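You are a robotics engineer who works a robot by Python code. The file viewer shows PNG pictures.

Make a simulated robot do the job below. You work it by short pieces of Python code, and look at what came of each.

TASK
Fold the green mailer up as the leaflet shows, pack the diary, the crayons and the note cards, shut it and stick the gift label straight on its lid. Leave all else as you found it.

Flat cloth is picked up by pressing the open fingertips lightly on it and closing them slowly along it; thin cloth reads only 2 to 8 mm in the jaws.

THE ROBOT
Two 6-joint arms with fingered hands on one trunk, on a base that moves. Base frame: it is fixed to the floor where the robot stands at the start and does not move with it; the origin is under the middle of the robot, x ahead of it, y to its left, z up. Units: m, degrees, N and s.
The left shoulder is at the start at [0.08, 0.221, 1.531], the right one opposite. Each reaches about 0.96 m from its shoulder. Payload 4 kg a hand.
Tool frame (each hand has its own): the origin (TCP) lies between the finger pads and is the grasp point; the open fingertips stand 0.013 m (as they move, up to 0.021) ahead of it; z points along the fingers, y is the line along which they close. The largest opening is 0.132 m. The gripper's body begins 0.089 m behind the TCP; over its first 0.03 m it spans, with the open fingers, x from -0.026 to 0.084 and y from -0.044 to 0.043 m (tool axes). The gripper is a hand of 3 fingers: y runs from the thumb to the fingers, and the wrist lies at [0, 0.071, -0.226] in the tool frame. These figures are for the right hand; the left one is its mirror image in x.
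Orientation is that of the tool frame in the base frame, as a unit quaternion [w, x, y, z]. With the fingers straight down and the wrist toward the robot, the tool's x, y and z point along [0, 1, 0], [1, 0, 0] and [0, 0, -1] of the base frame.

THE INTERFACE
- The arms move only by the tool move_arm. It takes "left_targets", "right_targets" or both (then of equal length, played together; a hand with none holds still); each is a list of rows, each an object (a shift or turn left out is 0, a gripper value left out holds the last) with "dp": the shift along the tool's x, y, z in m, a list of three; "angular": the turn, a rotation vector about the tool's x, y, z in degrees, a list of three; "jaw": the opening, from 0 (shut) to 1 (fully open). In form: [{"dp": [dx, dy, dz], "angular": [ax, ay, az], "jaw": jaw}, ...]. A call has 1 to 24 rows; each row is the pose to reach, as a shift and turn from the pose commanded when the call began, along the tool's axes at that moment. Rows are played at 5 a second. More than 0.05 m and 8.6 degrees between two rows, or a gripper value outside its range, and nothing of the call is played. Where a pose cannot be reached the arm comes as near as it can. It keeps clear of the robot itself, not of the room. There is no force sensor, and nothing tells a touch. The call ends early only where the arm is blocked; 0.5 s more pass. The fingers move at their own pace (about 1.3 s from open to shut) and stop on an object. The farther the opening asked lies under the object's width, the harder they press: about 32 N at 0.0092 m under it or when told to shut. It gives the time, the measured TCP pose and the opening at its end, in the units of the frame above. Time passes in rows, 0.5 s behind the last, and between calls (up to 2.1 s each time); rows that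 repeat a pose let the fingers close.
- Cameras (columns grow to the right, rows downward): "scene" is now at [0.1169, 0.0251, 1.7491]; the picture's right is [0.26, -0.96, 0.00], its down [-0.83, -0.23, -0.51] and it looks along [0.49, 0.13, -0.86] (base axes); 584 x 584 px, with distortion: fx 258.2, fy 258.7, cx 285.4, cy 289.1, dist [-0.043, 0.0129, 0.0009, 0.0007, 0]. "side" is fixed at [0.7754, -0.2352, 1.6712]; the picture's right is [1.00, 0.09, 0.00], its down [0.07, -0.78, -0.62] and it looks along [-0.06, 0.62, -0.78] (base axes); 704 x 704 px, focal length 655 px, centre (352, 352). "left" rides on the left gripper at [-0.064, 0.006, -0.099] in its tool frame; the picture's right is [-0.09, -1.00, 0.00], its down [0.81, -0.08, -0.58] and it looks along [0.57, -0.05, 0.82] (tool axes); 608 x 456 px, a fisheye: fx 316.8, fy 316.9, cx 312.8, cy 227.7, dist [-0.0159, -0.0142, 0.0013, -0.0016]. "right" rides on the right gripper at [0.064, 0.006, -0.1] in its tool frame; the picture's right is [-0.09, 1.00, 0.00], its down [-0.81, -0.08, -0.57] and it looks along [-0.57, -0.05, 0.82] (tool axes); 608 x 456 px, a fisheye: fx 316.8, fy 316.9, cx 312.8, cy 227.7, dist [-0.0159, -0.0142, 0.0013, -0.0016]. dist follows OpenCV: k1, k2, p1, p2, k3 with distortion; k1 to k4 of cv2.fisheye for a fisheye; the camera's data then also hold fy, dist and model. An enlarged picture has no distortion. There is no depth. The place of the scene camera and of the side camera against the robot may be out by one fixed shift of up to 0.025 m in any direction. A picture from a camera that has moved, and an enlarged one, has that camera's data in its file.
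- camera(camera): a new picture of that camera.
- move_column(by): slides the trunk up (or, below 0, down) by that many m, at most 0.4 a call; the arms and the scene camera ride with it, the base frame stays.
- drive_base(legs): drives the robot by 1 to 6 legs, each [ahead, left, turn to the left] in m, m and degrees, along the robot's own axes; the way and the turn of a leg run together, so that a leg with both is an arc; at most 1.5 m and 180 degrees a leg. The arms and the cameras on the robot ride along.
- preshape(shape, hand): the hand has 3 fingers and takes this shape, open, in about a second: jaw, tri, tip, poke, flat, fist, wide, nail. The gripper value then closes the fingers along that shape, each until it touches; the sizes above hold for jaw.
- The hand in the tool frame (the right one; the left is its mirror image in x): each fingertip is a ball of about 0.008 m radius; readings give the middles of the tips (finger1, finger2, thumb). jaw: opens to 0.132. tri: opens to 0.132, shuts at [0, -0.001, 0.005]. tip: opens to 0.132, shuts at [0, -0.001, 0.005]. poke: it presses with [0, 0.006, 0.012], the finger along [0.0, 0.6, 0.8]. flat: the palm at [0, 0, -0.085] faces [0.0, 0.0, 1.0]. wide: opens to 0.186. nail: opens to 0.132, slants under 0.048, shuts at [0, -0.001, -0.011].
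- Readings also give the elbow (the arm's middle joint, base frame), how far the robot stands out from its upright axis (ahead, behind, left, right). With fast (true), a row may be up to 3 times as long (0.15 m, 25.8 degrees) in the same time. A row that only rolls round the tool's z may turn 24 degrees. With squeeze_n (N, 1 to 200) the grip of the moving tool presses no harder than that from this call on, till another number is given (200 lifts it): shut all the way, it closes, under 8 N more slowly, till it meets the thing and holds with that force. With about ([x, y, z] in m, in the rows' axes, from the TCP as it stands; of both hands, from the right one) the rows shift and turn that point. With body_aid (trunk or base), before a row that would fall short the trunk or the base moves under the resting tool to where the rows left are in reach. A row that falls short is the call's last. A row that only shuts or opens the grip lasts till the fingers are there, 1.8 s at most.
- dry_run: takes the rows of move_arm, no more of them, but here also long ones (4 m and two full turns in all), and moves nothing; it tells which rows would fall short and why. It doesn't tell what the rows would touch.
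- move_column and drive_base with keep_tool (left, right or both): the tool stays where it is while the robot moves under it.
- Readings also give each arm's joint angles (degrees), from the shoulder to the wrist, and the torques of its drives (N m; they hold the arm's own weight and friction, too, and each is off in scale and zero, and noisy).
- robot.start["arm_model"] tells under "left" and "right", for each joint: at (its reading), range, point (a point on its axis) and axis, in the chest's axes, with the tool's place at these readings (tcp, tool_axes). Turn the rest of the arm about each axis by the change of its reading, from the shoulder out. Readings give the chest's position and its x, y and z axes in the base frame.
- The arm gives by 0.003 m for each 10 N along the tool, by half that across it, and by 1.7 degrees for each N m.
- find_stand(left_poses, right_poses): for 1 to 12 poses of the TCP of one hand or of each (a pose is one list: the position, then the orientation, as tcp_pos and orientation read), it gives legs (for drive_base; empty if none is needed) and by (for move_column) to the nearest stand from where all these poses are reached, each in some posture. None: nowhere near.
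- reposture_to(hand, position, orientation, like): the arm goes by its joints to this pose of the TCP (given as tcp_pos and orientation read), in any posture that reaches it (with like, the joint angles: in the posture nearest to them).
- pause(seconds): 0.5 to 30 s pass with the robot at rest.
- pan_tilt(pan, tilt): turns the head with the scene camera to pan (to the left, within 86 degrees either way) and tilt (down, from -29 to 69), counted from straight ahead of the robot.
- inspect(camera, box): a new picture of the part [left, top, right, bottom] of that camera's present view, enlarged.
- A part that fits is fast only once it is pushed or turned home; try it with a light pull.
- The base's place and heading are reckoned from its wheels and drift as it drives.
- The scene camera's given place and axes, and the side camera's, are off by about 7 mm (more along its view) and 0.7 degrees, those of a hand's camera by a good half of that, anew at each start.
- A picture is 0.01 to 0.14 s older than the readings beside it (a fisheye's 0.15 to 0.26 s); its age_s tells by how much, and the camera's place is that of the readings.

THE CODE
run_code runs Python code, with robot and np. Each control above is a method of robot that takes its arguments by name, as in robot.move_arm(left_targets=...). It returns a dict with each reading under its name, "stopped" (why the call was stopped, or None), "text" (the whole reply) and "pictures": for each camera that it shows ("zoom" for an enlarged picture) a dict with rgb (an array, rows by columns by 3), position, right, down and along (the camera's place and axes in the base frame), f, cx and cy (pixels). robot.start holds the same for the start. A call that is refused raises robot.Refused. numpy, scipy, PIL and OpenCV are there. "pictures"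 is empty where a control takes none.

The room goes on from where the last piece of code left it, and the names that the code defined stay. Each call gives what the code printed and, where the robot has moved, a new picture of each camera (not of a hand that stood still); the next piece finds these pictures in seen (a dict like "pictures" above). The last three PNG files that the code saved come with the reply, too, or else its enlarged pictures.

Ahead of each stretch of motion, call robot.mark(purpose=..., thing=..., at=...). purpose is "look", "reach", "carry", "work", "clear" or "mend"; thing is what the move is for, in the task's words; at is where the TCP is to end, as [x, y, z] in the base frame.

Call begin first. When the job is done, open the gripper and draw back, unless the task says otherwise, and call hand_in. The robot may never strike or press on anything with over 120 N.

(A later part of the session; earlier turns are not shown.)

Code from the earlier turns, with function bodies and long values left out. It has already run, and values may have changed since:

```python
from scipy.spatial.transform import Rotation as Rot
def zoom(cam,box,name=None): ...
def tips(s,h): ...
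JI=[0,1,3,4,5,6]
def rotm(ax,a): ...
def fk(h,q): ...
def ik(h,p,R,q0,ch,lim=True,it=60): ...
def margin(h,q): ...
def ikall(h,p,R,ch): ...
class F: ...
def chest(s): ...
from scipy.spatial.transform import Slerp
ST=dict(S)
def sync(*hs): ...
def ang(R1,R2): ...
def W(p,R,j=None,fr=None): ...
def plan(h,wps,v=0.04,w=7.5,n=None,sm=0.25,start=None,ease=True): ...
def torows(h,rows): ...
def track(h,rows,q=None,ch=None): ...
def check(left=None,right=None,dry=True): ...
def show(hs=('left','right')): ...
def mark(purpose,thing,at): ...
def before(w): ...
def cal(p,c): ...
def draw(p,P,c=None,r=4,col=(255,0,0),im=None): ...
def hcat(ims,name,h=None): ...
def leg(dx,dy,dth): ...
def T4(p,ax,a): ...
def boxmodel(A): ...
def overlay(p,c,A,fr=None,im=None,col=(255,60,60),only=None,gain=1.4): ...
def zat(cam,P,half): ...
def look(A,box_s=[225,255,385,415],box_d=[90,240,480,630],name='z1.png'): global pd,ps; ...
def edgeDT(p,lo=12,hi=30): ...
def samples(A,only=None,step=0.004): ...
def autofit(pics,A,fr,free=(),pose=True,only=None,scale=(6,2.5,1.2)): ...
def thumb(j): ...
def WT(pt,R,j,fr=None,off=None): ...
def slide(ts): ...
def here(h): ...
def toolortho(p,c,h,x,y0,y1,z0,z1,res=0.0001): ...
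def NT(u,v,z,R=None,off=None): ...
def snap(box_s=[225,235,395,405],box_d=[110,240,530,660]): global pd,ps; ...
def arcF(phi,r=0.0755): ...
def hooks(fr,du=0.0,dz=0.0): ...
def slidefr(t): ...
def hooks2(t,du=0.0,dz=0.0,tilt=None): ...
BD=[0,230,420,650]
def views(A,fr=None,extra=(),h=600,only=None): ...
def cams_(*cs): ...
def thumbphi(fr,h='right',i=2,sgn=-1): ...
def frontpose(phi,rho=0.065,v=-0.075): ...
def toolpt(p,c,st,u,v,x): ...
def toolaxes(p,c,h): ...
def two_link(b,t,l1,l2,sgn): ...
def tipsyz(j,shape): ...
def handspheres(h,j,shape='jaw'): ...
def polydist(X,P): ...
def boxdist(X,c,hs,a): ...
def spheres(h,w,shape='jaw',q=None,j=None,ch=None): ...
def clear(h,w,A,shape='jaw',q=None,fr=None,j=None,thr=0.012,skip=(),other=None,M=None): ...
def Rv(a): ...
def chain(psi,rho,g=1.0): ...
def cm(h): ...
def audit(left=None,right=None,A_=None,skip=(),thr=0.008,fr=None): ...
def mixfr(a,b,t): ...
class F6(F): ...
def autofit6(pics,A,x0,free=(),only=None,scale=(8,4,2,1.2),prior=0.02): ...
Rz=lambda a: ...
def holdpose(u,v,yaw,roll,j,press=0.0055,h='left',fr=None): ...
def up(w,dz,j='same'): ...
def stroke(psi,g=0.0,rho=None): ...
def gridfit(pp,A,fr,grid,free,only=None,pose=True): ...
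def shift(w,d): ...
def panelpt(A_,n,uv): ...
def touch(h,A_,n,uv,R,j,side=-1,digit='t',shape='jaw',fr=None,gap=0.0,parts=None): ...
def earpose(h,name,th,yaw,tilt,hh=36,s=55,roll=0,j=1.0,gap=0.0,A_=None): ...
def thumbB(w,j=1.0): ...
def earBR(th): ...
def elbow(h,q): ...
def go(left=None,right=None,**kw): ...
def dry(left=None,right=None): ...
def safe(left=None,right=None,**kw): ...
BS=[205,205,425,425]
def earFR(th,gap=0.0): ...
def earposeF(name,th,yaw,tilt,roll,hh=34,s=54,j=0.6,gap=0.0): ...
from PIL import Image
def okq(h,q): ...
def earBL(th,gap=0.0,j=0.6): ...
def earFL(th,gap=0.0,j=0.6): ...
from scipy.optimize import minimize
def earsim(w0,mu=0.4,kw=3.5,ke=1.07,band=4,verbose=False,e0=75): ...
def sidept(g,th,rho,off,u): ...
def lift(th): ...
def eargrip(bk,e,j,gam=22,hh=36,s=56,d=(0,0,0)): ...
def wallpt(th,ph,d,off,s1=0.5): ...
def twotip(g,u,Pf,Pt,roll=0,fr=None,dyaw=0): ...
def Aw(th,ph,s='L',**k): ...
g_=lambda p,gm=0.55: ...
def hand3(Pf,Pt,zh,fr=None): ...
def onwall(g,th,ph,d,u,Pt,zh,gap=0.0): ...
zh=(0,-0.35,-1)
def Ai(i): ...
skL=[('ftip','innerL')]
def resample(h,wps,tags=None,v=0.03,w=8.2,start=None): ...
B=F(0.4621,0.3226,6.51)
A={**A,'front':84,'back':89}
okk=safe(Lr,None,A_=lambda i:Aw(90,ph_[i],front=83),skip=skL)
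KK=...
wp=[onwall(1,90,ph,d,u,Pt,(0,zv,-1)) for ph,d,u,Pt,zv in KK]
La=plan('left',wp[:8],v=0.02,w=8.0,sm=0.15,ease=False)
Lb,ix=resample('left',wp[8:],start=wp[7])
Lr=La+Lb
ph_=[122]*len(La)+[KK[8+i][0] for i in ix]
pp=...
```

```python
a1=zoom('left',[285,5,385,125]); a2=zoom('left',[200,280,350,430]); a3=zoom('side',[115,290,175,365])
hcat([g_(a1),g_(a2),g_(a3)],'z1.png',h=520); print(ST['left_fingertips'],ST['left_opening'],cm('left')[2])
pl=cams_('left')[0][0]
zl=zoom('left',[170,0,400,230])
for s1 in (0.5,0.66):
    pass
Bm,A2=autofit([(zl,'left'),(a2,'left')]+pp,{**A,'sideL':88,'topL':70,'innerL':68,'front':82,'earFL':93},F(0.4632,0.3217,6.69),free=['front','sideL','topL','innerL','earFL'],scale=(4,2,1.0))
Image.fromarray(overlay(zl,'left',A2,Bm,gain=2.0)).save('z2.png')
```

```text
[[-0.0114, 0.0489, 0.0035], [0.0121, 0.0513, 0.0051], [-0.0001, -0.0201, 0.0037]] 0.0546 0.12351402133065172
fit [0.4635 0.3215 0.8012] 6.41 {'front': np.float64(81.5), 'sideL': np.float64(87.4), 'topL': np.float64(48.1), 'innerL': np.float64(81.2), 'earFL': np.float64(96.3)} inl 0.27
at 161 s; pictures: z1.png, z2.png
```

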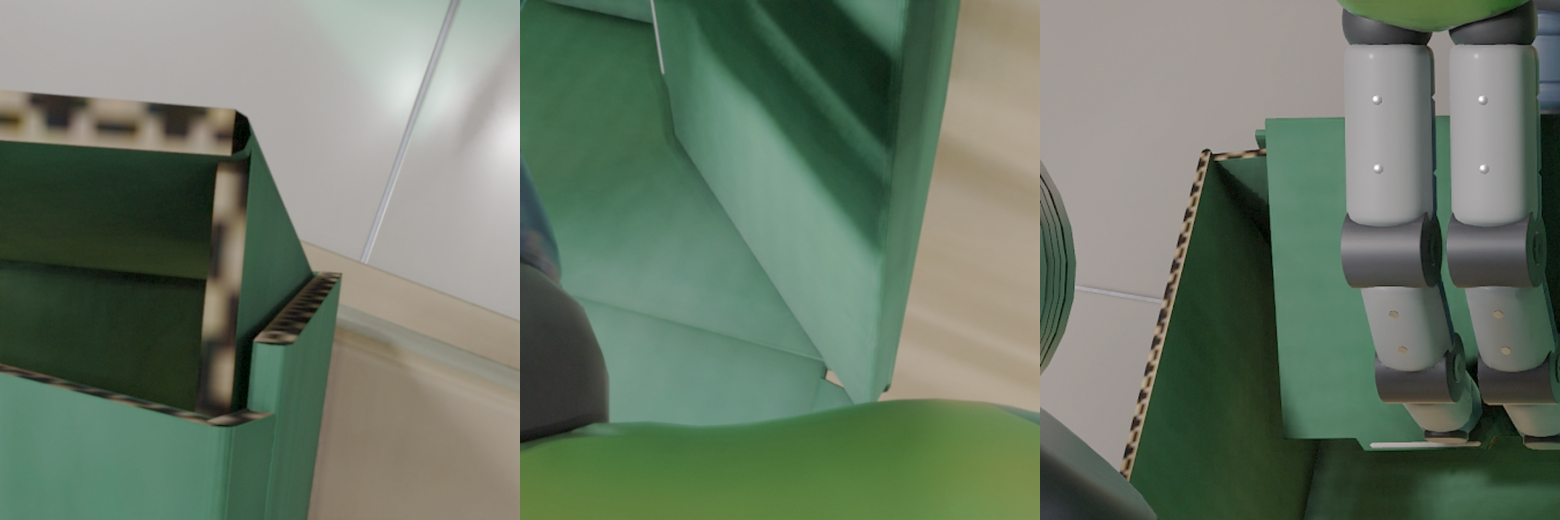

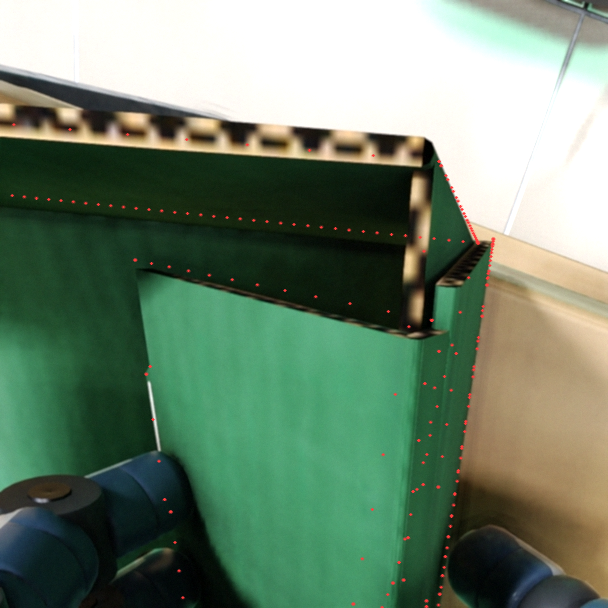

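```python
B=F(0.4634,0.3216,6.5); A={**A,'front':81.5,'back':89,'sideL':87.5,'topL':48,'innerL':85,'earFL':95}
def Wpose(fr,pitch,j=1.0,v=-119,z=42,u=0,yaw=0,tipz=-0.013):
    p=np.radians(pitch); zz=np.array([0,np.cos(p),-np.sin(p)]); y=np.array([1.,0,0]); R=rotm([0,0,1],np.radians(yaw))@np.c_[np.cross(y,zz),y,zz]
    return W(np.array([u,v,z])/1000-R@np.array([0,0,tipz]),R,j,fr)
def moved(w,B0,B1): return [B1.P(B0.inv(w[0])),B1.R@B0.R.T@w[1],w[2]]
def frameD(a,D,y): 
    return F(0.325+0.106*y+D/0.9944,y,a)
for a in(-12,-15,-18,-22):
    t=np.radians(-(a+6.06)); D=(0.033+0.266*np.tan(t))*np.cos(t); B1=frameD(a,D,0.325)
    wl=moved(cm('left'),B,B1); wr=moved(cm('right'),B,B1)
    ql,el=ik('left',wl[0],wl[1],ST['left_joint angles'],chest(ST),lim=False); qr,er=ik('right',wr[0],wr[1],ST['right_joint angles'],chest(ST),lim=False)
    print(a,round(D,3),B1.o.round(3),'L',ql[JI].round(),'R',qr[JI].round(),elbow('right',qr).round(3))
    for pitch in(15,25,35):
        w=Wpose(B1,pitch); print('   ',pitch,[(q[JI].round().tolist(),round(margin('right',q))) for q in ikall('right',w[0],w[1],chest(ST))[:2]])
```

```text
-12 0.06 [0.42  0.325 0.801] L [-15.   3.  87. -29. -94. -83.] R [-33.   0.  84. -47. -92. -41.] [ 0.11  -0.202 -0.375]
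    15 []
    25 [([9.0, 22.0, 36.0, 46.0, -114.0, -33.0], 1), ([9.0, 22.0, 36.0, -134.0, 114.0, 147.0], 1)]
    35 [([7.0, 16.0, 51.0, 43.0, -116.0, -21.0], -1), ([7.0, 16.0, 51.0, -137.0, 116.0, 159.0], -1)]
-15 0.074 [0.434 0.325 0.801] L [-14.   6.  84. -29. -92. -86.] R [-33.   2.  82. -46. -94. -39.] [ 0.121 -0.195 -0.373]
    15 []
    25 [([9.0, 21.0, 38.0, 48.0, -113.0, -31.0], 2), ([9.0, 21.0, 38.0, -132.0, 113.0, 149.0], 2)]
    35 [([7.0, 16.0, 52.0, 45.0, -114.0, -18.0], 1), ([7.0, 16.0, 52.0, -135.0, 114.0, 162.0], 1)]
-18 0.087 [0.447 0.325 0.801] L [-13.   9.  80. -29. -89. -89.] R [-32.   4.  79. -46. -96. -36.] [ 0.132 -0.187 -0.371]
    15 []
    25 [([9.0, 20.0, 39.0, 51.0, -111.0, -28.0], 4), ([9.0, 20.0, 39.0, -129.0, 111.0, 152.0], 4)]
    35 [([7.0, 15.0, 52.0, 47.0, -112.0, -16.0], 3), ([7.0, 15.0, 52.0, -133.0, 112.0, 164.0], 3)]
-22 0.105 [0.465 0.325 0.801] L [-12.  12.  75. -29. -86. -92.] R [-32.   7.  76. -45. -98. -33.] [ 0.148 -0.178 -0.367]
    15 []
    25 [([9.0, 19.0, 41.0, 54.0, -109.0, -25.0], 6), ([9.0, 19.0, 41.0, -126.0, 109.0, 155.0], 6)]
    35 [([7.0, 15.0, 54.0, 50.0, -109.0, -13.0], 6), ([7.0, 15.0, 54.0, -130.0, 109.0, 167.0], 5)]
at 161 s; pictures: none, as the robot has not moved
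```

```python
def earsim2(w0,wrest,mu,kw=3.5,ke=1.07,band=4,e0=73,s1=0.5,V=((69.5,53),)):
    def pts(x):
        w,b=np.radians(x); out=[]
        for h,s in V:
            a=s*np.cos(b); out.append([-h*np.cos(w)+a*np.sin(w), 3+s*np.sin(b), h*np.sin(w)+a*np.cos(w)-75.5])
        return np.array(out)
    def loc(x,ph):
        P=pts(x); a=ph*s1; H=np.array([0,6.8*np.sin(a),6.8*np.cos(a)]); out=[]
        for O,t,sg in((np.zeros(3),a,-1),(H,ph,1 if ph>np.pi/2 else -1)):
            Q=P+[0,sg*1.4,0]-O; out.append(np.c_[Q[:,0],Q@np.array([0,np.sin(t),np.cos(t)]),Q@np.array([0,np.cos(t),-np.sin(t)])-1.4])
        return np.vstack(out)
    x=np.array([w0,0.]); N=np.zeros(2*len(V)); kc=20.; log=[]
    for phd in np.arange(21,101,1.0):
        ph=np.radians(phd); L0=loc(x,np.radians(phd-1)); xp=x.copy()
        for it in range(10):
            def E(y):
                L=loc(y,ph); pen=np.clip(-L[:,2],0,None)
                e=np.radians(1)*(0.5*kw*(y[0]-wrest)**2+kw*band*np.sqrt((y[0]-xp[0])**2+1e-4)+0.5*ke*(y[1]+90-e0)**2)
                return e+0.5*kc*(pen**2).sum()+0.5*5*min(y[1],0)**2+(mu*N*np.sqrt(((L[:,:2]-L0[:,:2])**2).sum(1)+1e-4)).sum()
            x=minimize(E,x,method='Nelder-Mead',options=dict(xatol=1e-3,fatol=1e-5,initial_simplex=x+np.array([[0,0],[.3,0],[0,.3]]))).x
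            N=0.5*N+0.5*kc*np.clip(-loc(x,ph)[:,2],0,None)
        if phd in(60,70,77,83,90,100): log.append((int(phd),round(x[0]),round(x[1]),float(round(N.sum(),1))))
    return log
for mu in(0.4,0.55,0.7,1.0): print(mu,earsim2(69,70,mu))
```

```text
0.4 [(60, 70, 8, 1.8), (70, 71, 11, 3.2), (77, 73, 13, 5.3), (83, 74, 14, 8.4), (90, 76, 16, 12.2), (100, 81, 12, 3.3)]
0.55 [(60, 70, 8, 2.8), (70, 71, 10, 8.8), (77, 71, 11, 28.2), (83, 71, 11, 46.8), (90, 72, 12, 68.8), (100, 71, 10, 109.9)]
0.7 [(60, 70, 8, 6.2), (70, 70, 8, 28.6), (77, 70, 9, 46.2), (83, 71, 9, 61.4), (90, 71, 10, 79.7), (100, 70, 8, 141.8)]
1.0 [(60, 70, 6, 27.2), (70, 70, 7, 46.6), (77, 70, 7, 60.4), (83, 70, 8, 76.3), (90, 70, 8, 95.5), (100, 70, 6, 167.7)]
at 161 s; pictures: none, as the robot has not moved
```

```python
def Tpose(fr,pitch,j,zc,vc=-133,back=22,roll=7,yaw=0,u=0):
    """hand from the right end; the point `back` mm behind the tips on its axis lies at (u,vc,zc)"""
    p=np.radians(pitch); zz=np.array([0,np.cos(p),-np.sin(p)]); y=np.array([1.,0,0]); R=np.c_[np.cross(y,zz),y,zz]
    R=rotm([0,0,1],np.radians(yaw))@R@rotm([0,0,1],np.radians(-roll))
    return W(np.array([u,vc,zc])/1000-R@np.array([0,0,0.0045-back/1000]),R,j,fr)
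w=Tpose(B,15,0.5,87); print((B.R.T@w[1]).round(2))
c,Cc=chest(ST)
for a,yy in((-15,0.325),(-18,0.325),(-22,0.325),(-18,0.30)):
    t=np.radians(-(a+6.06)); D=(0.033+0.266*np.tan(t))*np.cos(t); B1=frameD(a,D,yy)
    for dz in(0,-0.08):
        o=[]
        for pitch in(8,15,22):
            for yaw in(0,-10):
                w=Tpose(B1,pitch,0.5,87,yaw=yaw); q,e=ik('right',w[0],w[1],[9,20,0,39,51,-111,-28],(c+[0,0,dz],Cc),lim=False); o.append('p%d y%d: %s'%(pitch,yaw,'e%d w%d'%(q[3],q[5]) if e<1e-3 else '--'))
        print(a,yy,dz,o)
```

```text
[[-0.12  0.99 -0.  ]
 [ 0.26  0.03  0.97]
 [ 0.96  0.12 -0.26]]
-15 0.325 0 ['p8 y0: e33 w-117', 'p8 y-10: e47 w-114', 'p15 y0: e46 w-118', 'p15 y-10: e56 w-114', 'p22 y0: e54 w-119', 'p22 y-10: e63 w-114']
-15 0.325 -0.08 ['p8 y0: e64 w-128', 'p8 y-10: e72 w-121', 'p15 y0: e70 w-128', 'p15 y-10: e77 w-121', 'p22 y0: e75 w-128', 'p22 y-10: e82 w-122']
-18 0.325 0 ['p8 y0: e35 w-116', 'p8 y-10: e49 w-112', 'p15 y0: e47 w-117', 'p15 y-10: e57 w-111', 'p22 y0: e56 w-117', 'p22 y-10: e64 w-112']
-18 0.325 -0.08 ['p8 y0: e65 w-125', 'p8 y-10: e73 w-118', 'p15 y0: e71 w-126', 'p15 y-10: e78 w-118', 'p22 y0: e76 w-126', 'p22 y-10: e83 w-119']
-22 0.325 0 ['p8 y0: e38 w-113', 'p8 y-10: e51 w-108', 'p15 y0: e49 w-114', 'p15 y-10: e59 w-108', 'p22 y0: e57 w-114', 'p22 y-10: e66 w-108']
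-22 0.325 -0.08 ['p8 y0: e66 w-122', 'p8 y-10: e74 w-114', 'p15 y0: e72 w-122', 'p15 y-10: e80 w-114', 'p22 y0: e77 w-122', 'p22 y-10: e84 w-115']
-18 0.3 0 ['p8 y0: e32 w-117', 'p8 y-10: e47 w-114', 'p15 y0: e45 w-119', 'p15 y-10: e56 w-114', 'p22 y0: e54 w-119', 'p22 y-10: e63 w-114']
-18 0.3 -0.08 ['p8 y0: e63 w-128', 'p8 y-10: e71 w-121', 'p15 y0: e70 w-128', 'p15 y-10: e77 w-121', 'p22 y0: e75 w-129', 'p22 y-10: e82 w-122']
at 161 s; pictures: none, as the robot has not moved
```

```python
tl=B.inv(tips(ST,'left'))*1000; print(tl.round(1))
# inner wall angle from where the fingertips rest on it
pf=tl[:2].mean(0)
for ph in(128,132,136,140):
    a=wallpt(87.5,ph,0,9.4,0.38); b=np.radians(87.5+ph); print(ph,round(float((pf[1:]-a)@np.array([np.sin(b),-np.cos(b)])),1),round(float((pf[1:]-a)@np.array([np.cos(b),np.sin(b)])),1))
t=np.radians(13.94); B1=frameD(-20,(0.033+0.266*np.tan(t))*np.cos(t),0.325); print(B1.o)
```

```text
[[-37.6  69.2  45.8]
 [-14.1  66.3  44.7]
 [-25.7 136.6  31.7]]
128 -5.9 67.1
132 -1.3 66.6
136 3.4 65.6
140 7.9 64.4
[0.45610025 0.325      0.8012    ]
at 161 s; pictures: none, as the robot has not moved
```

```python
def lerpF(B0,B1,t): return F(*(B0.o[:2]+(B1.o[:2]-B0.o[:2])*t),B0.a+(B1.a-B0.a)*t)
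wl1=twotip(1,-25,wallpt(87.5,133,58,8.6,0.38),(137.3,35)); wl2=twotip(1,-24,wallpt(87.5,133,52,8.6,0.38),(137.5,39))
print(round(wl1[2],2),round(wl2[2],2),(B.inv(wl1[0])*1000).round(),(B.inv(wl2[0])*1000).round(),ang(wl1[1],cm('left')[1]),ang(wl1[1],wl2[1]))
wr=up(cm('right'),0.003,None)
ts=[0.06,0.24,0.5,0.76,0.94,1]
Lr=[wl1,wl2]+[moved(wl2,B,lerpF(B,B1,t)) for t in ts]; Rr=[cm('right')[:2]+[None],wr]+[moved(wr,B,lerpF(B,B1,t)) for t in ts]
check(Lr,Rr,dry=False)
okk=audit(Lr[-1:],Rr[-1:],fr=B1,skip=skL+[(a,'earBR') for a in('ttip','ftip','thumb','fing')])
pv=[cm('left')]+Lr; print([round(ang(a[1],b[1]),1) for a,b in zip(pv,pv[1:])], dry(Lr,Rr))
```

```text
0.36 0.33 [-25. 107.  48.] [-24. 109.  51.] 3.181381275305425 0.8772193422986527
left 8 rows; min margin 11 err 0.0 min elbow 81.0 max step 7.0 end [-12.  10.  81. -25. -90. -93.]
right 8 rows; min margin 17 err 0.0 min elbow 76.0 max step 6.0 end [-32.   6.  78. -45. -98. -35.]
left 1 rows; min margin 25 err 0.0 min elbow 81.0 max step 27.0 end [-12.  10.  81. -25. -90. -93.]
right 1 rows; min margin 17 err 0.0 min elbow 78.0 max step 25.0 end [-32.   6.  78. -45. -98. -35.]
  near (mm,row): {'l:ttip/sideL': (0, 0), 'l:thumb/sideL': (8, 0), 'r:cam/front': (3, 0), 'r:cam/earFR': (5, 0)}
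  STEP too long left 0.04921138594877931 26.813378602197854
  STEP too long right 0.06334862449662029 26.500000000000004
[np.float64(3.2), np.float64(0.9), np.float64(1.6), np.float64(4.8), np.float64(6.9), np.float64(6.9), np.float64(4.8), np.float64(1.6)] True
at 164 s; pictures: scene, side
```

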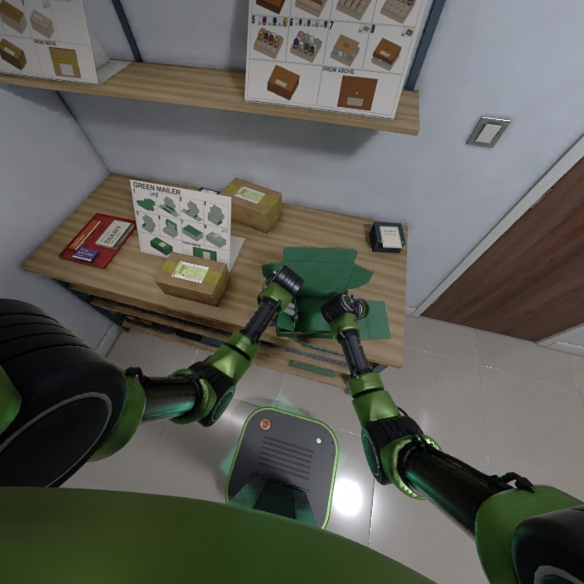

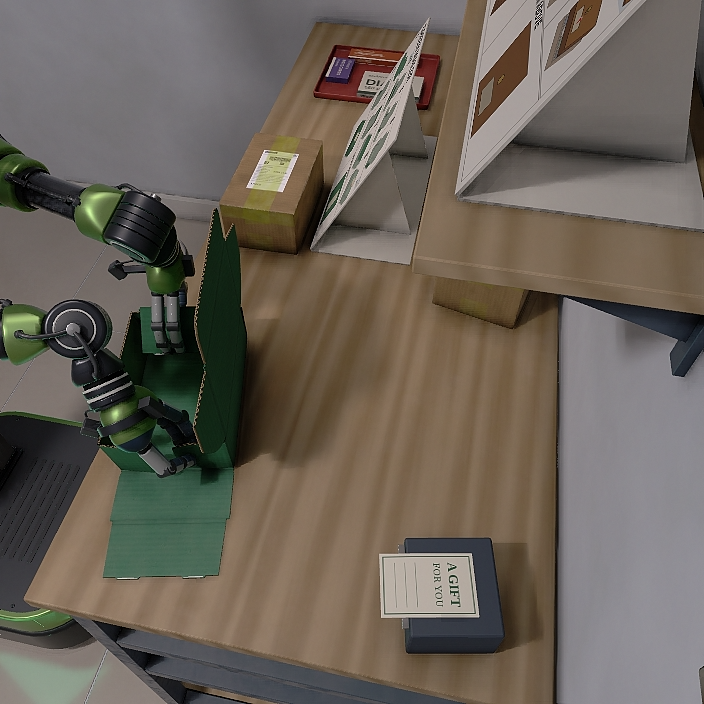

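```python
mark('carry','green mailer',Rr[-1][0]); r=go(Lr,Rr)
pp=snap(BS,BD); Bm,A2=autofit(pp+cams_('left','right'),{**A,'topL':50,'innerL':83},B1,free=['front','back','sideL'],scale=(5,2,1.0))
hcat([overlay(p,c,A2,Bm) for p,c in pp],'z1.png',h=600)
```

```text
left B [ 20.5 112.9  48.2] err(mm,B) [ 0.2  0.4 -3.3] ang 0.41 open 0.0464 q [-12.  10.  81. -26. -90. -92.] tq [ 0.2 11.9  9.3  0.5  0.4  0.3]
   tips B [[-9.1, 80.6, 53.6], [12.9, 69.9, 52.9], [28.6, 129.6, 39.7]]
right B [ -39.  -114.6   37.6] err(mm,B) [-1.  -0.3  3.3] ang 0.19 open 0.0015 q [-32.   5.  79. -45. -98. -35.] tq [-2.3  8.9  6.5  0.3 -0.  -0.4]
   tips B [[-44.1, -105.4, 28.5], [-25.5, -116.7, 39.1], [-41.5, -123.4, 35.1]]
fit [0.4571 0.3208 0.8012] -19.86 {'front': np.float64(79.5), 'back': np.float64(89.6), 'sideL': np.float64(87.6)} inl 0.32
at 166 s; pictures: scene, right, left, side, z1.png
```

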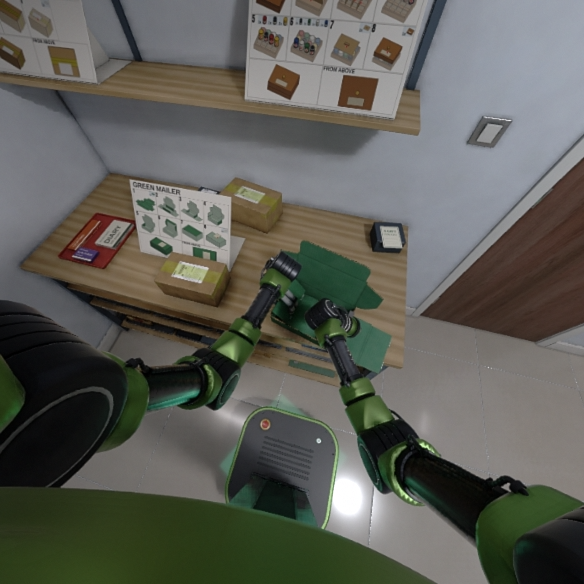

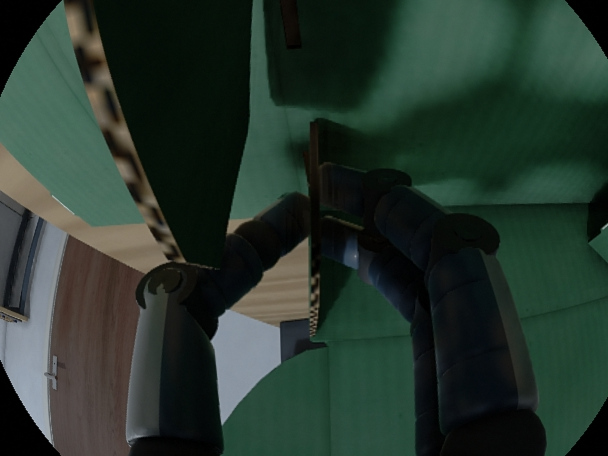

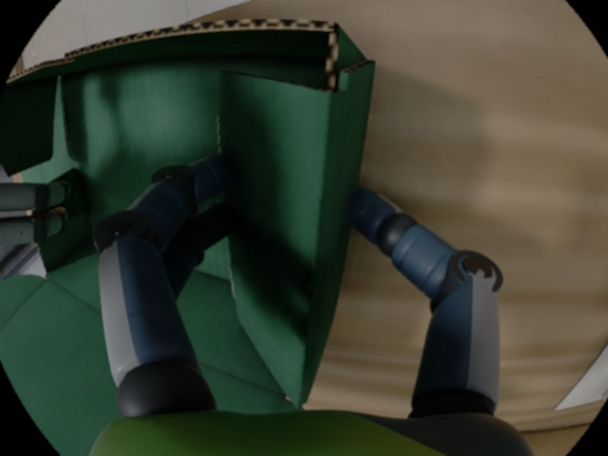

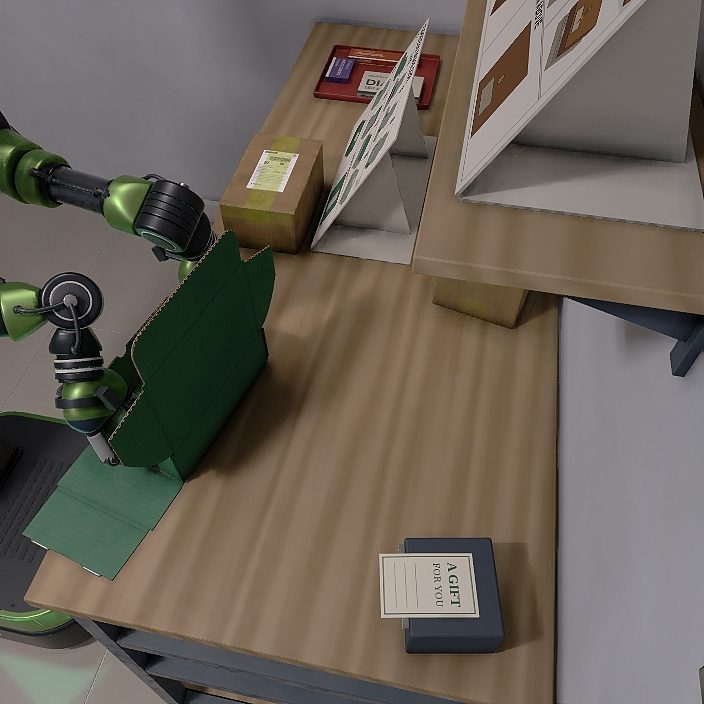

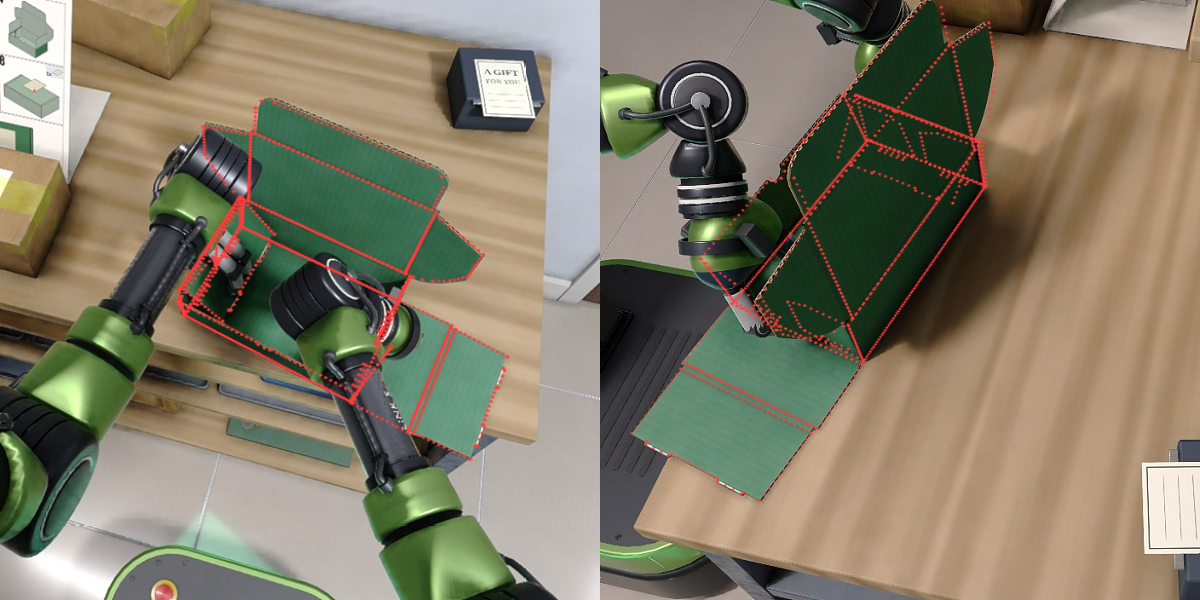

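```python
B=F(0.4571,0.3208,-19.86); A={**A,'front':79.5,'back':81,'earFR':79,'earBR':76,'topL':50,'innerL':83}
from scipy.optimize import fsolve,brentq
def dense(h,j):
    nm,C,r=handspheres(h,j); N=[];X=[];Rr_=[]
    for i in range(len(nm)-1):
        if nm[i] in('ttip','thumb','ftip','fing') and nm[i+1] in('thumb','fing'):
            for t in np.linspace(0,1,6): N.append(nm[i+1]); X.append(C[i]+(C[i+1]-C[i])*t); Rr_.append(r[i]+(r[i+1]-r[i])*t)
    return np.array(N),np.array(X),np.array(Rr_)
def Tgap(w,A_):
    nm,C,r=dense('right',w[2]); X=B.inv(w[0]+C@w[1].T); M=boxmodel(A_); o=[]
    for k,e in(('thumb','earFR'),('fing','earBR')):
        d=polydist(X[nm==k],M[e])-r[nm==k]; o.append(d.min()*1000); 
        Tgap.at=getattr(Tgap,'at',{}); Tgap.at[k]=(X[nm==k][d.argmin()]*1000).round()
    return np.array(o)
PT,YT=10,-10
for f,b,j in((79.5,81,0.52),(85,85,0.44),(90,90,0.36)):
    A_={**A,'front':f,'back':b}
    x=fsolve(lambda x:Tgap(Tpose(B,PT,j,x[0],back=26,roll=x[1],yaw=YT),A_)-0,[98,6],epsfcn=1e-3); w=Tpose(B,PT,j,x[0],back=26,roll=x[1],yaw=YT); print(f,b,j,x.round(1),Tgap(w,A_).round(1),Tgap.at)
    q,e=ik('right',w[0],w[1],[9,20,0,39,51,-111,-28],chest(ST),lim=False); print(q[JI].round(),clear('right',w,A_,q=q))
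```

```text
79.5 81 0.52 [94.6  6.7] [0. 0.] {'thumb': array([ -50., -130.,   90.]), 'fing': array([  53., -132.,   87.])}
[  14.   10.   55.   65. -112.  -31.] {'fing/earBR': 1, 'ftip/earBR': 9, 'thumb/earFR': 1}
85 85 0.44 [92.   7.8] [-0.  0.] {'thumb': array([ -47., -130.,   86.]), 'fing': array([  50., -133.,   85.])}
[  14.   10.   55.   64. -111.  -33.] {'fing/earBR': 1, 'ftip/earBR': 10, 'thumb/earFR': 0}
90 90 0.36 [89.2  8.6] [0. 0.] {'thumb': array([ -44., -130.,   83.]), 'fing': array([  46., -131.,   82.])}
[  14.   10.   54.   63. -111.  -34.] {'fing/earBR': 1, 'ftip/earBR': 11, 'thumb/earFR': 0}
at 166 s; pictures: none, as the robot has not moved
```

```python
T0=Tpose(B,PT,0.6,104,back=26,roll=7,yaw=YT); c0=cm('right')
sl=Slerp([0,1],Rot.from_matrix([c0[1],T0[1]])); Rs=lambda t:B.R.T@sl(t).as_matrix(); print(ang(c0[1],T0[1]),(B.inv(T0[0])*1000).round())
wps=[W([0.012,-0.125,0.075],Rs(0.04),0.3),W([0.002,-0.125,0.105],Rs(0.16),0.35),W([-0.004,-0.122,0.122],Rs(0.45),0.45),W([-0.002,-0.115,0.116],Rs(0.8),0.58),T0]
st=[c0[0]+[0,0,0.004],c0[1],0.22]
Rr=[st]+plan('right',wps,v=0.025,w=8.3,start=st,sm=0.3)
okk=safe(None,Rr,skip=[]); print(okk,len(Rr),[round(q[5]) for q,e in track('right',Rr)],np.array([elbow('right',q)[0] for q,e in track('right',Rr)]).min())
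```

```text
130.66709566572106 [   4. -112.  100.]
right 19 rows; min margin -5 err 0.0 min elbow 59.0 max step 8.0 end [  14.    9.   59.   65. -112.  -30.]
  near (mm,row): {'r:cam/front': (8, 0), 'r:ttip/earBR': (-9, 0), 'r:thumb/earBR': (-4, 0), 'r:ttip/earFR': (7, 12)}
  LIMIT right
False 19 [-98, -100, -103, -107, -111, -114, -116, -117, -119, -120, -120, -119, -119, -118, -117, -116, -114, -113, -112] 0.1223725047350739
at 166 s; pictures: none, as the robot has not moved
```

```python
w1=[B.P([0.004,-0.125,0.098]),c0[1],0.33]
qa=ik('right',w1[0],w1[1],ST['right_joint angles'],chest(ST),lim=False)[0]; qb=ik('right',T0[0],T0[1],[14,9,0,59,65,-112,-30],chest(ST),lim=False)[0]
def jpath(h,qa,qb,pts,js):
    """orientation from the joint interpolation, position from the given function"""
    c,C=chest(ST); return [[p,C@fk(h,qa+(qb-qa)*t)[1],j] for t,p,j in zip(pts[0],pts[1],js)]
ts=np.linspace(0,1,21)[1:]
PP=np.array([np.interp(ts,[0,0.08,0.2,0.45,0.8,1],x) for x in np.array([B.inv(st[0]),[0.012,-0.125,0.078],[0.003,-0.125,0.106],[-0.002,-0.122,0.122],[0.002,-0.114,0.116],B.inv(T0[0])]).T]).T
wps=jpath('right',ik('right',c0[0],c0[1],ST['right_joint angles'],chest(ST),lim=False)[0],qb,(np.clip((ts-0.04)/0.96,0,1)**1.15,[B.P(p) for p in PP]),np.interp(ts,[0,1],[0.26,0.6])); wps[-1]=T0
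Rr=[st]+plan('right',wps,v=0.025,w=8.3,start=st)
okk=safe(None,Rr,A_=lambda i:{**A,'earBR':90,'back':89} if i<1 else A); print(okk,len(Rr),[round(q[5]) for q,e in track('right',Rr)])
```

```text
right 20 rows; min margin -14 err 0.0 min elbow 59.0 max step 8.0 end [  14.    9.   59.   65. -112.  -30.]
  near (mm,row): {'r:cam/front': (8, 0), 'r:ttip/earBR': (-7, 1), 'r:thumb/earBR': (-3, 1)}
  LIMIT right
False 20 [-98, -99, -102, -108, -114, -119, -122, -125, -128, -129, -129, -128, -127, -126, -124, -121, -118, -115, -113, -112]
at 166 s; pictures: none, as the robot has not moved
```

```python
def fixpitch(h,wps,lim=111,q=None,ch=None):
    ch=ch or chest(ST); q=np.array(ST[h+'_joint angles'] if q is None else q,float); out=[]
    for p,R,j in wps:
        for it in range(8):
            q,e=ik(h,p,R,q,ch,lim=False); ex=abs(q[5])-lim
            if ex<0.2: break
            g=np.array([abs(ik(h,p,rotm(a,0.02)@R,q,ch,lim=False)[0][5])-abs(q[5]) for a in np.eye(3)])/0.02
            R=Rot.from_rotvec(-g*ex/(g@g)).as_matrix()@R
        out.append([p,R,j])
    return out
wps=[W([0.011,-0.125,0.078],Rs(0.02),0.3),W([0.002,-0.125,0.107],Rs(0.14),0.35),W([-0.004,-0.122,0.124],Rs(0.45),0.45),W([-0.002,-0.115,0.118],Rs(0.8),0.58),T0]
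d_=plan('right',wps,v=0.008,w=3,start=st,sm=0.3,ease=False); d_=fixpitch('right',d_[:-1],111.5)+[T0]
Rr=[st]+plan('right',d_,v=0.028,w=8.3,start=st)
okk=safe(None,Rr,A_=lambda i:{**A,'earBR':88,'back':87} if i<2 else A); print(okk,len(Rr),[round(q[5]) for q,e in track('right',Rr)])
```

```text
right 19 rows; min margin 3 err 0.0 min elbow 59.0 max step 8.0 end [  14.    9.   59.   65. -112.  -30.]
  near (mm,row): {'r:cam/front': (8, 0), 'r:ttip/earBR': (1, 2), 'r:ttip/earFR': (6, 11)}
True 19 [-98, -100, -104, -109, -111, -111, -111, -111, -111, -111, -111, -111, -111, -111, -111, -111, -111, -111, -112]
at 166 s; pictures: scene, side
```

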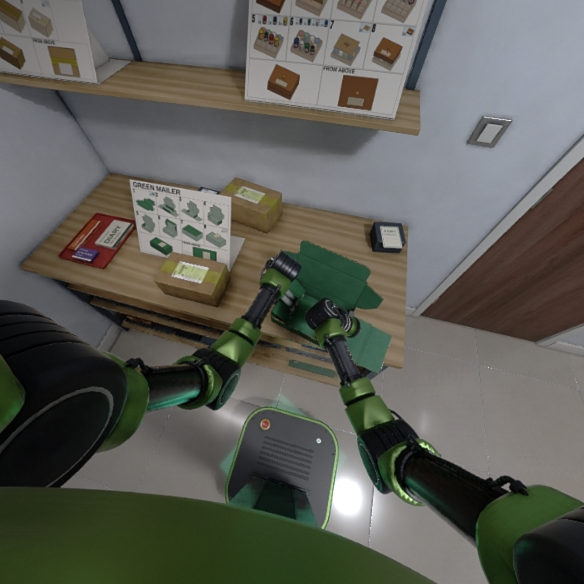

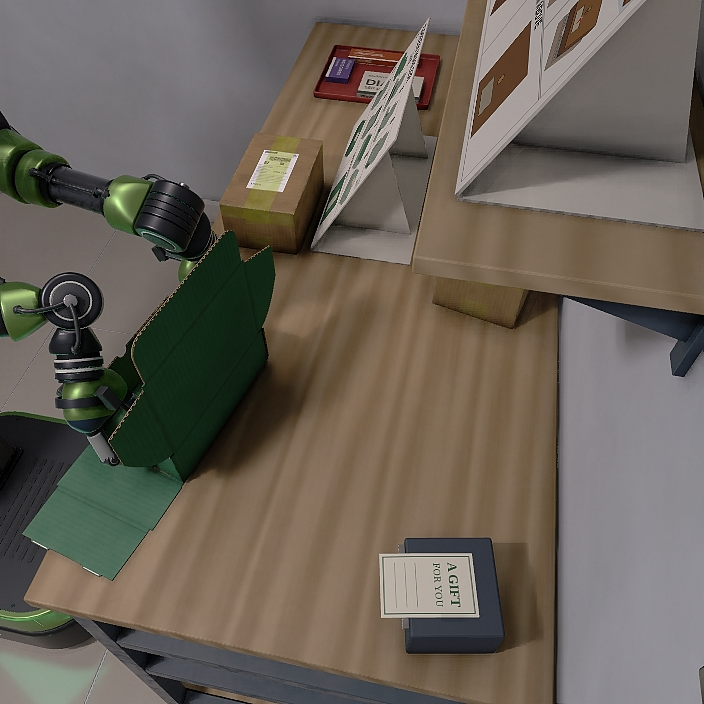

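```python
Rr[0]=[c0[0],c0[1],0.22]
mark('mend','ears of the green mailer',T0[0]); r=go(None,Rr); show(['left'])
pp=snap(BS,BD); Bm,A2=autofit(pp+cams_('left','right'),A,B,free=['front','back','lid','earFR','earBR'],scale=(5,2,1.0))
hcat([overlay(p,c,A2,Bm) for p,c in pp],'z1.png',h=600)
```

```text
right B [   2.  -112.3  100.7] err(mm,B) [-1.7 -0.2  0.4] ang 0.23 open 0.0776 q [  14.    9.   58.   65. -112.  -30.] tq [-0.9 10.3  7.   0.8 -0.5 -0.2]
   tips B [[46.9, -112.4, 117.3], [49.9, -116.8, 93.9], [-44.3, -101.5, 93.8]]
left B [-27.1 112.7  49.5] err(mm,B) [-1. -0. -2.] ang 0.15 open 0.0457 q [-12.  10.  81. -26. -90. -92.] tq [ 2.3 12.   8.7 -0.  -0.1  0.1]
   tips B [[-39.4, 70.6, 55.0], [-14.9, 70.8, 54.4], [-26.6, 130.3, 41.3]]
fit [0.455  0.3188 0.8012] -19.91 {'front': np.float64(80.4), 'back': np.float64(81.6), 'lid': np.float64(-1.9), 'earFR': np.float64(77.1), 'earBR': np.float64(74.0)} inl 0.38
at 171 s; pictures: scene, right, side, z1.png
```

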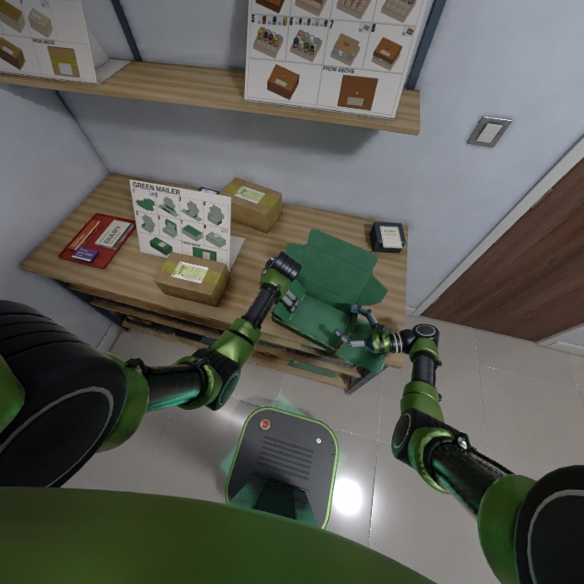

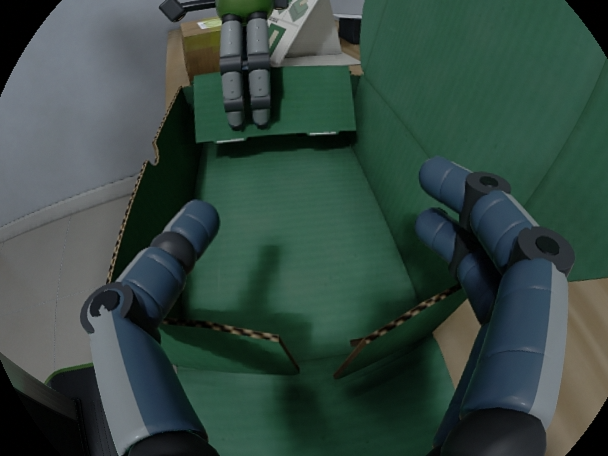

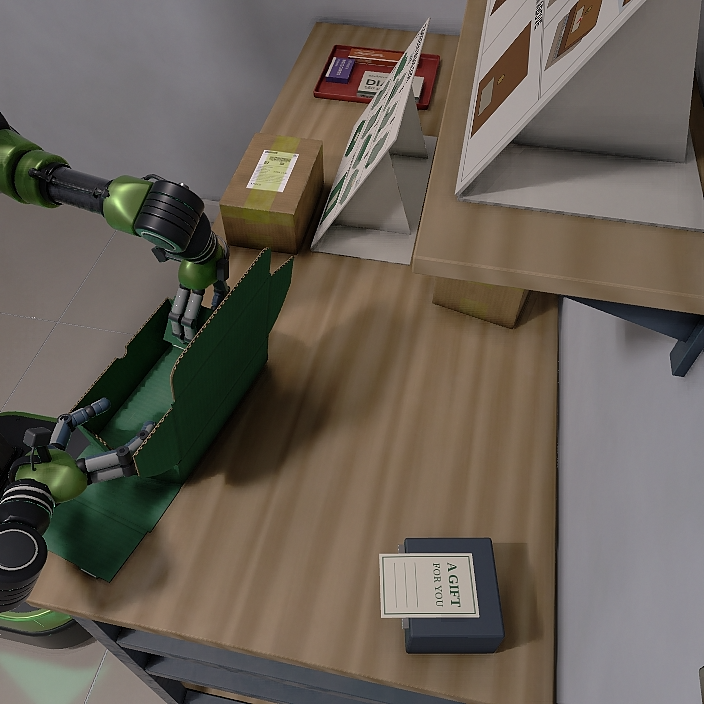

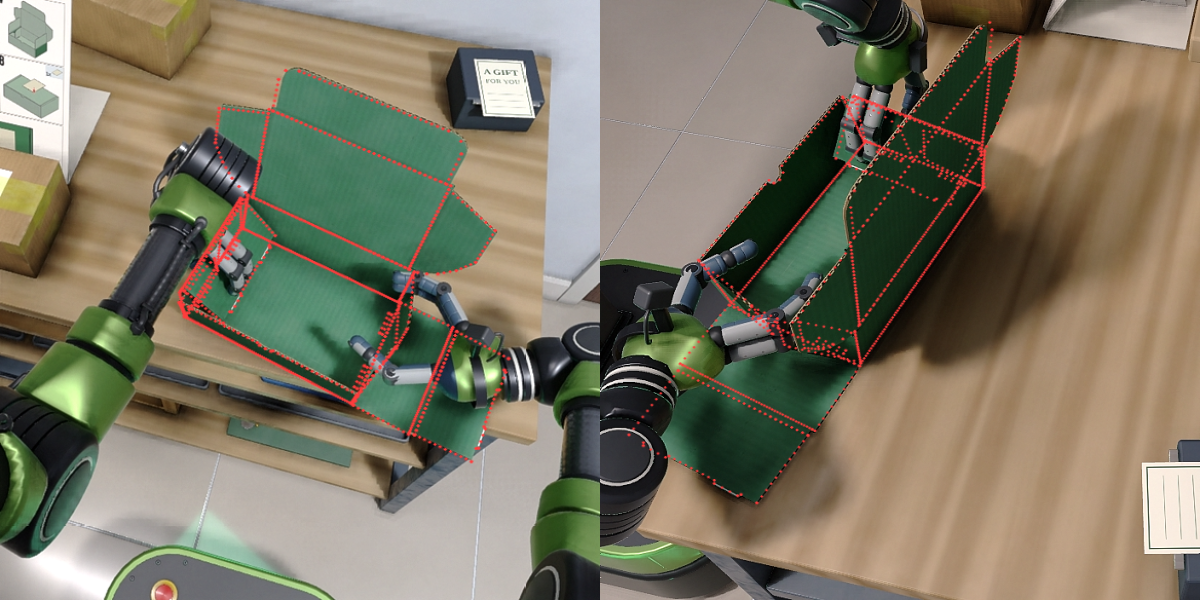

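```python
B=F(0.4555,0.3193,-19.9); A={**A,'front':80.5,'back':81.5,'lid':-2,'earFR':77,'earBR':74}
Rr=[Tpose(B,PT,j,z,vc=v,back=26,roll=ro,yaw=YT) for j,z,v,ro in((0.6,98.5,-131,7),(0.56,94.5,-130,7.2),(0.48,92,-130,7.7),(0.40,89.7,-130,8.2),(0.34,88,-130,8.6),(0.32,87.2,-130,8.7))]
check(None,Rr,dry=False)
if dry(None,Rr):
    mark('mend','ears of the green mailer',Rr[-1][0]); r=go(None,Rr); show(['left'])
    pp=snap(BS,BD); Bm,A2=autofit(pp+cams_('left','right'),{**A,'front':88,'back':88,'lid':0},B,free=['front','back','lid','earFR','earBR'],scale=(5,2,1.0))
    hcat([overlay(p,c,A2,Bm) for p,c in pp],'z1.png',h=600)
```

```text
right 6 rows; min margin 3 err 0.0 min elbow 54.0 max step 1.0 end [  14.   10.   54.   63. -110.  -34.]
right B [   1.  -108.8   84.1] err(mm,B) [-2.7  0.4  0.6] ang 0.43 open 0.0319 q [  13.   10.   54.   64. -110.  -34.] tq [-0.3 11.1  6.3  0.2  0.1 -0.1]
   tips B [[16.4, -108.4, 98.0], [18.9, -111.2, 73.9], [-13.0, -108.5, 82.2]]
left B [-26.3 114.7  49.6] err(mm,B) [-1.1  0.  -1.9] ang 0.17 open 0.0452 q [-12.  10.  81. -26. -90. -92.] tq [ 1.2 12.2  9.1 -0.  -0.2  0.1]
   tips B [[-38.6, 72.6, 55.0], [-14.1, 72.8, 54.4], [-26.2, 132.4, 40.6]]
fit [0.4572 0.3187 0.8012] -19.35 {'front': np.float64(80.0), 'back': np.float64(81.5), 'lid': np.float64(7.2), 'earFR': np.float64(79.6), 'earBR': np.float64(69.6)} inl 0.36
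at 174 s; pictures: scene, right, side, z1.png
```

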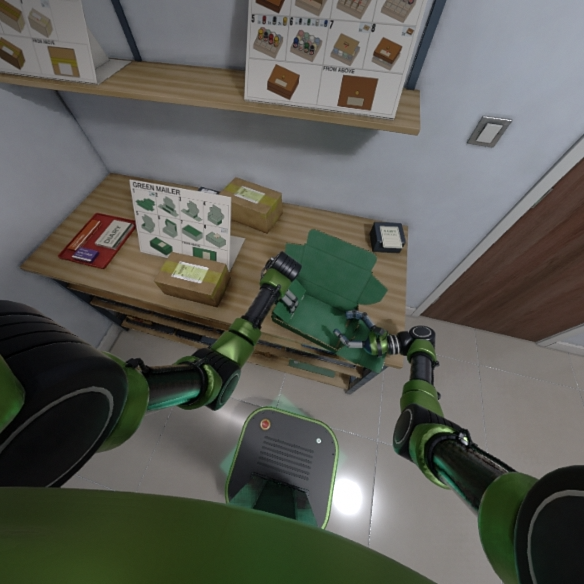

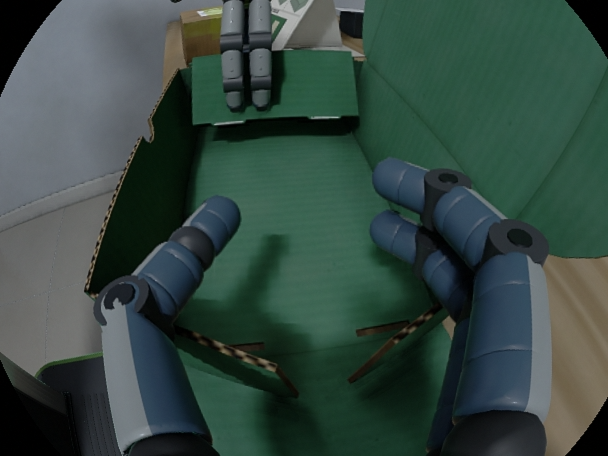

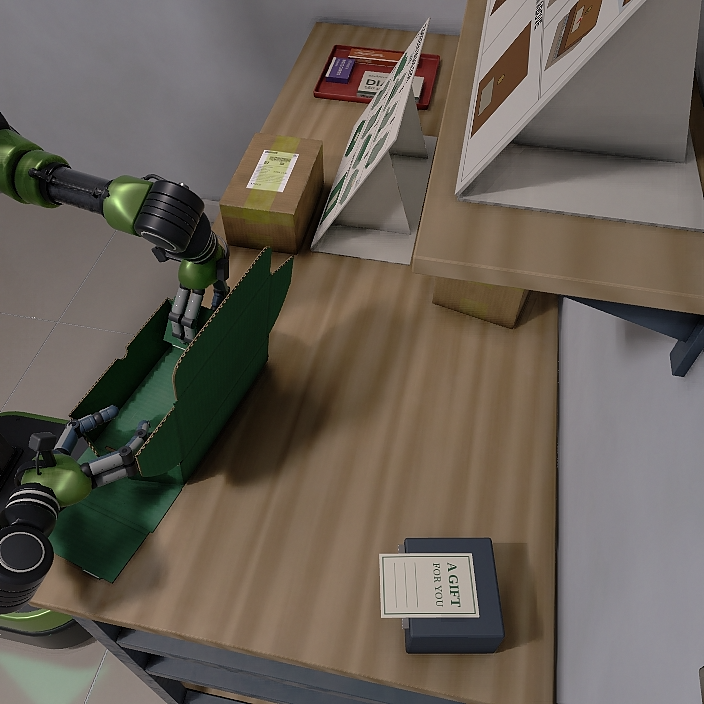

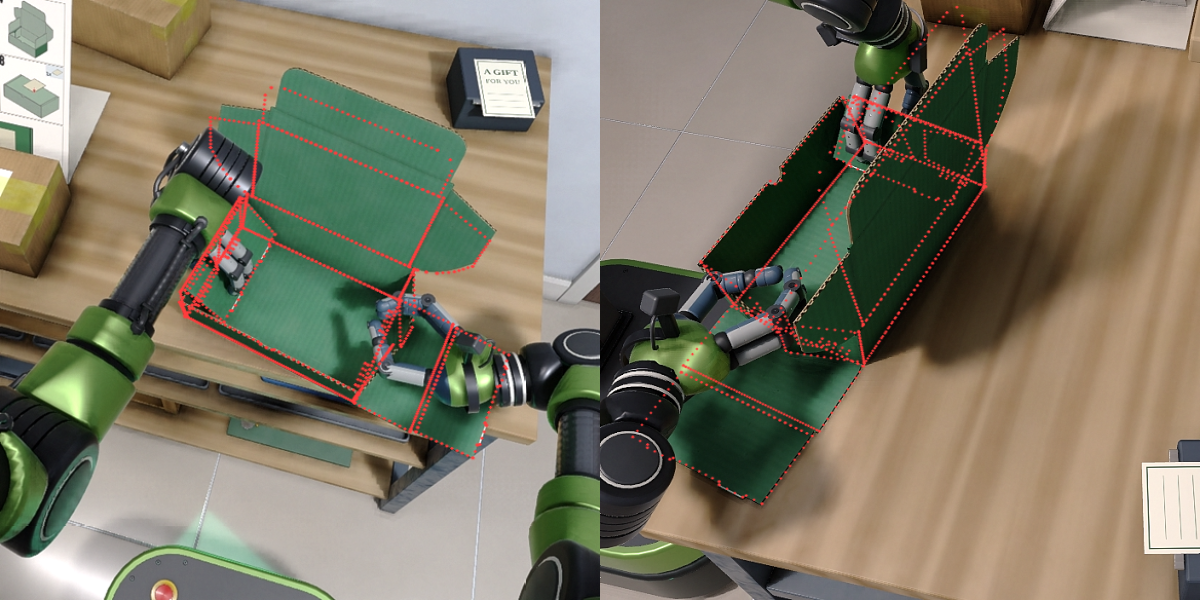

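```python
pp=snap(BS,BD); pr=cams_('right','left')
Bm,A2=autofit(pp+pr,{**A,'earFR':70,'earBR':60},B,free=['front','back','lid','earFR','earBR'],scale=(6,3,1.0))
a1=zoom('side',[50,390,190,500]); a2=zoom('scene',[325,300,385,360])
hcat([overlay(*pr[0],A2,Bm,gain=1.6),g_(a2)],'z1.png',h=520); Image.fromarray(g_(a1)).save('z2.png')
r=robot.camera(camera='right'); print({k:r[k] for k in r if 'right' in k and k!='pictures'})
```

```text
fit [0.4568 0.3182 0.8012] -19.73 {'front': np.float64(80.2), 'back': np.float64(82.0), 'lid': np.float64(-1.8), 'earFR': np.float64(65.5), 'earBR': np.float64(67.5)} inl 0.37
{}
at 174 s; pictures: z1.png, z2.png
```

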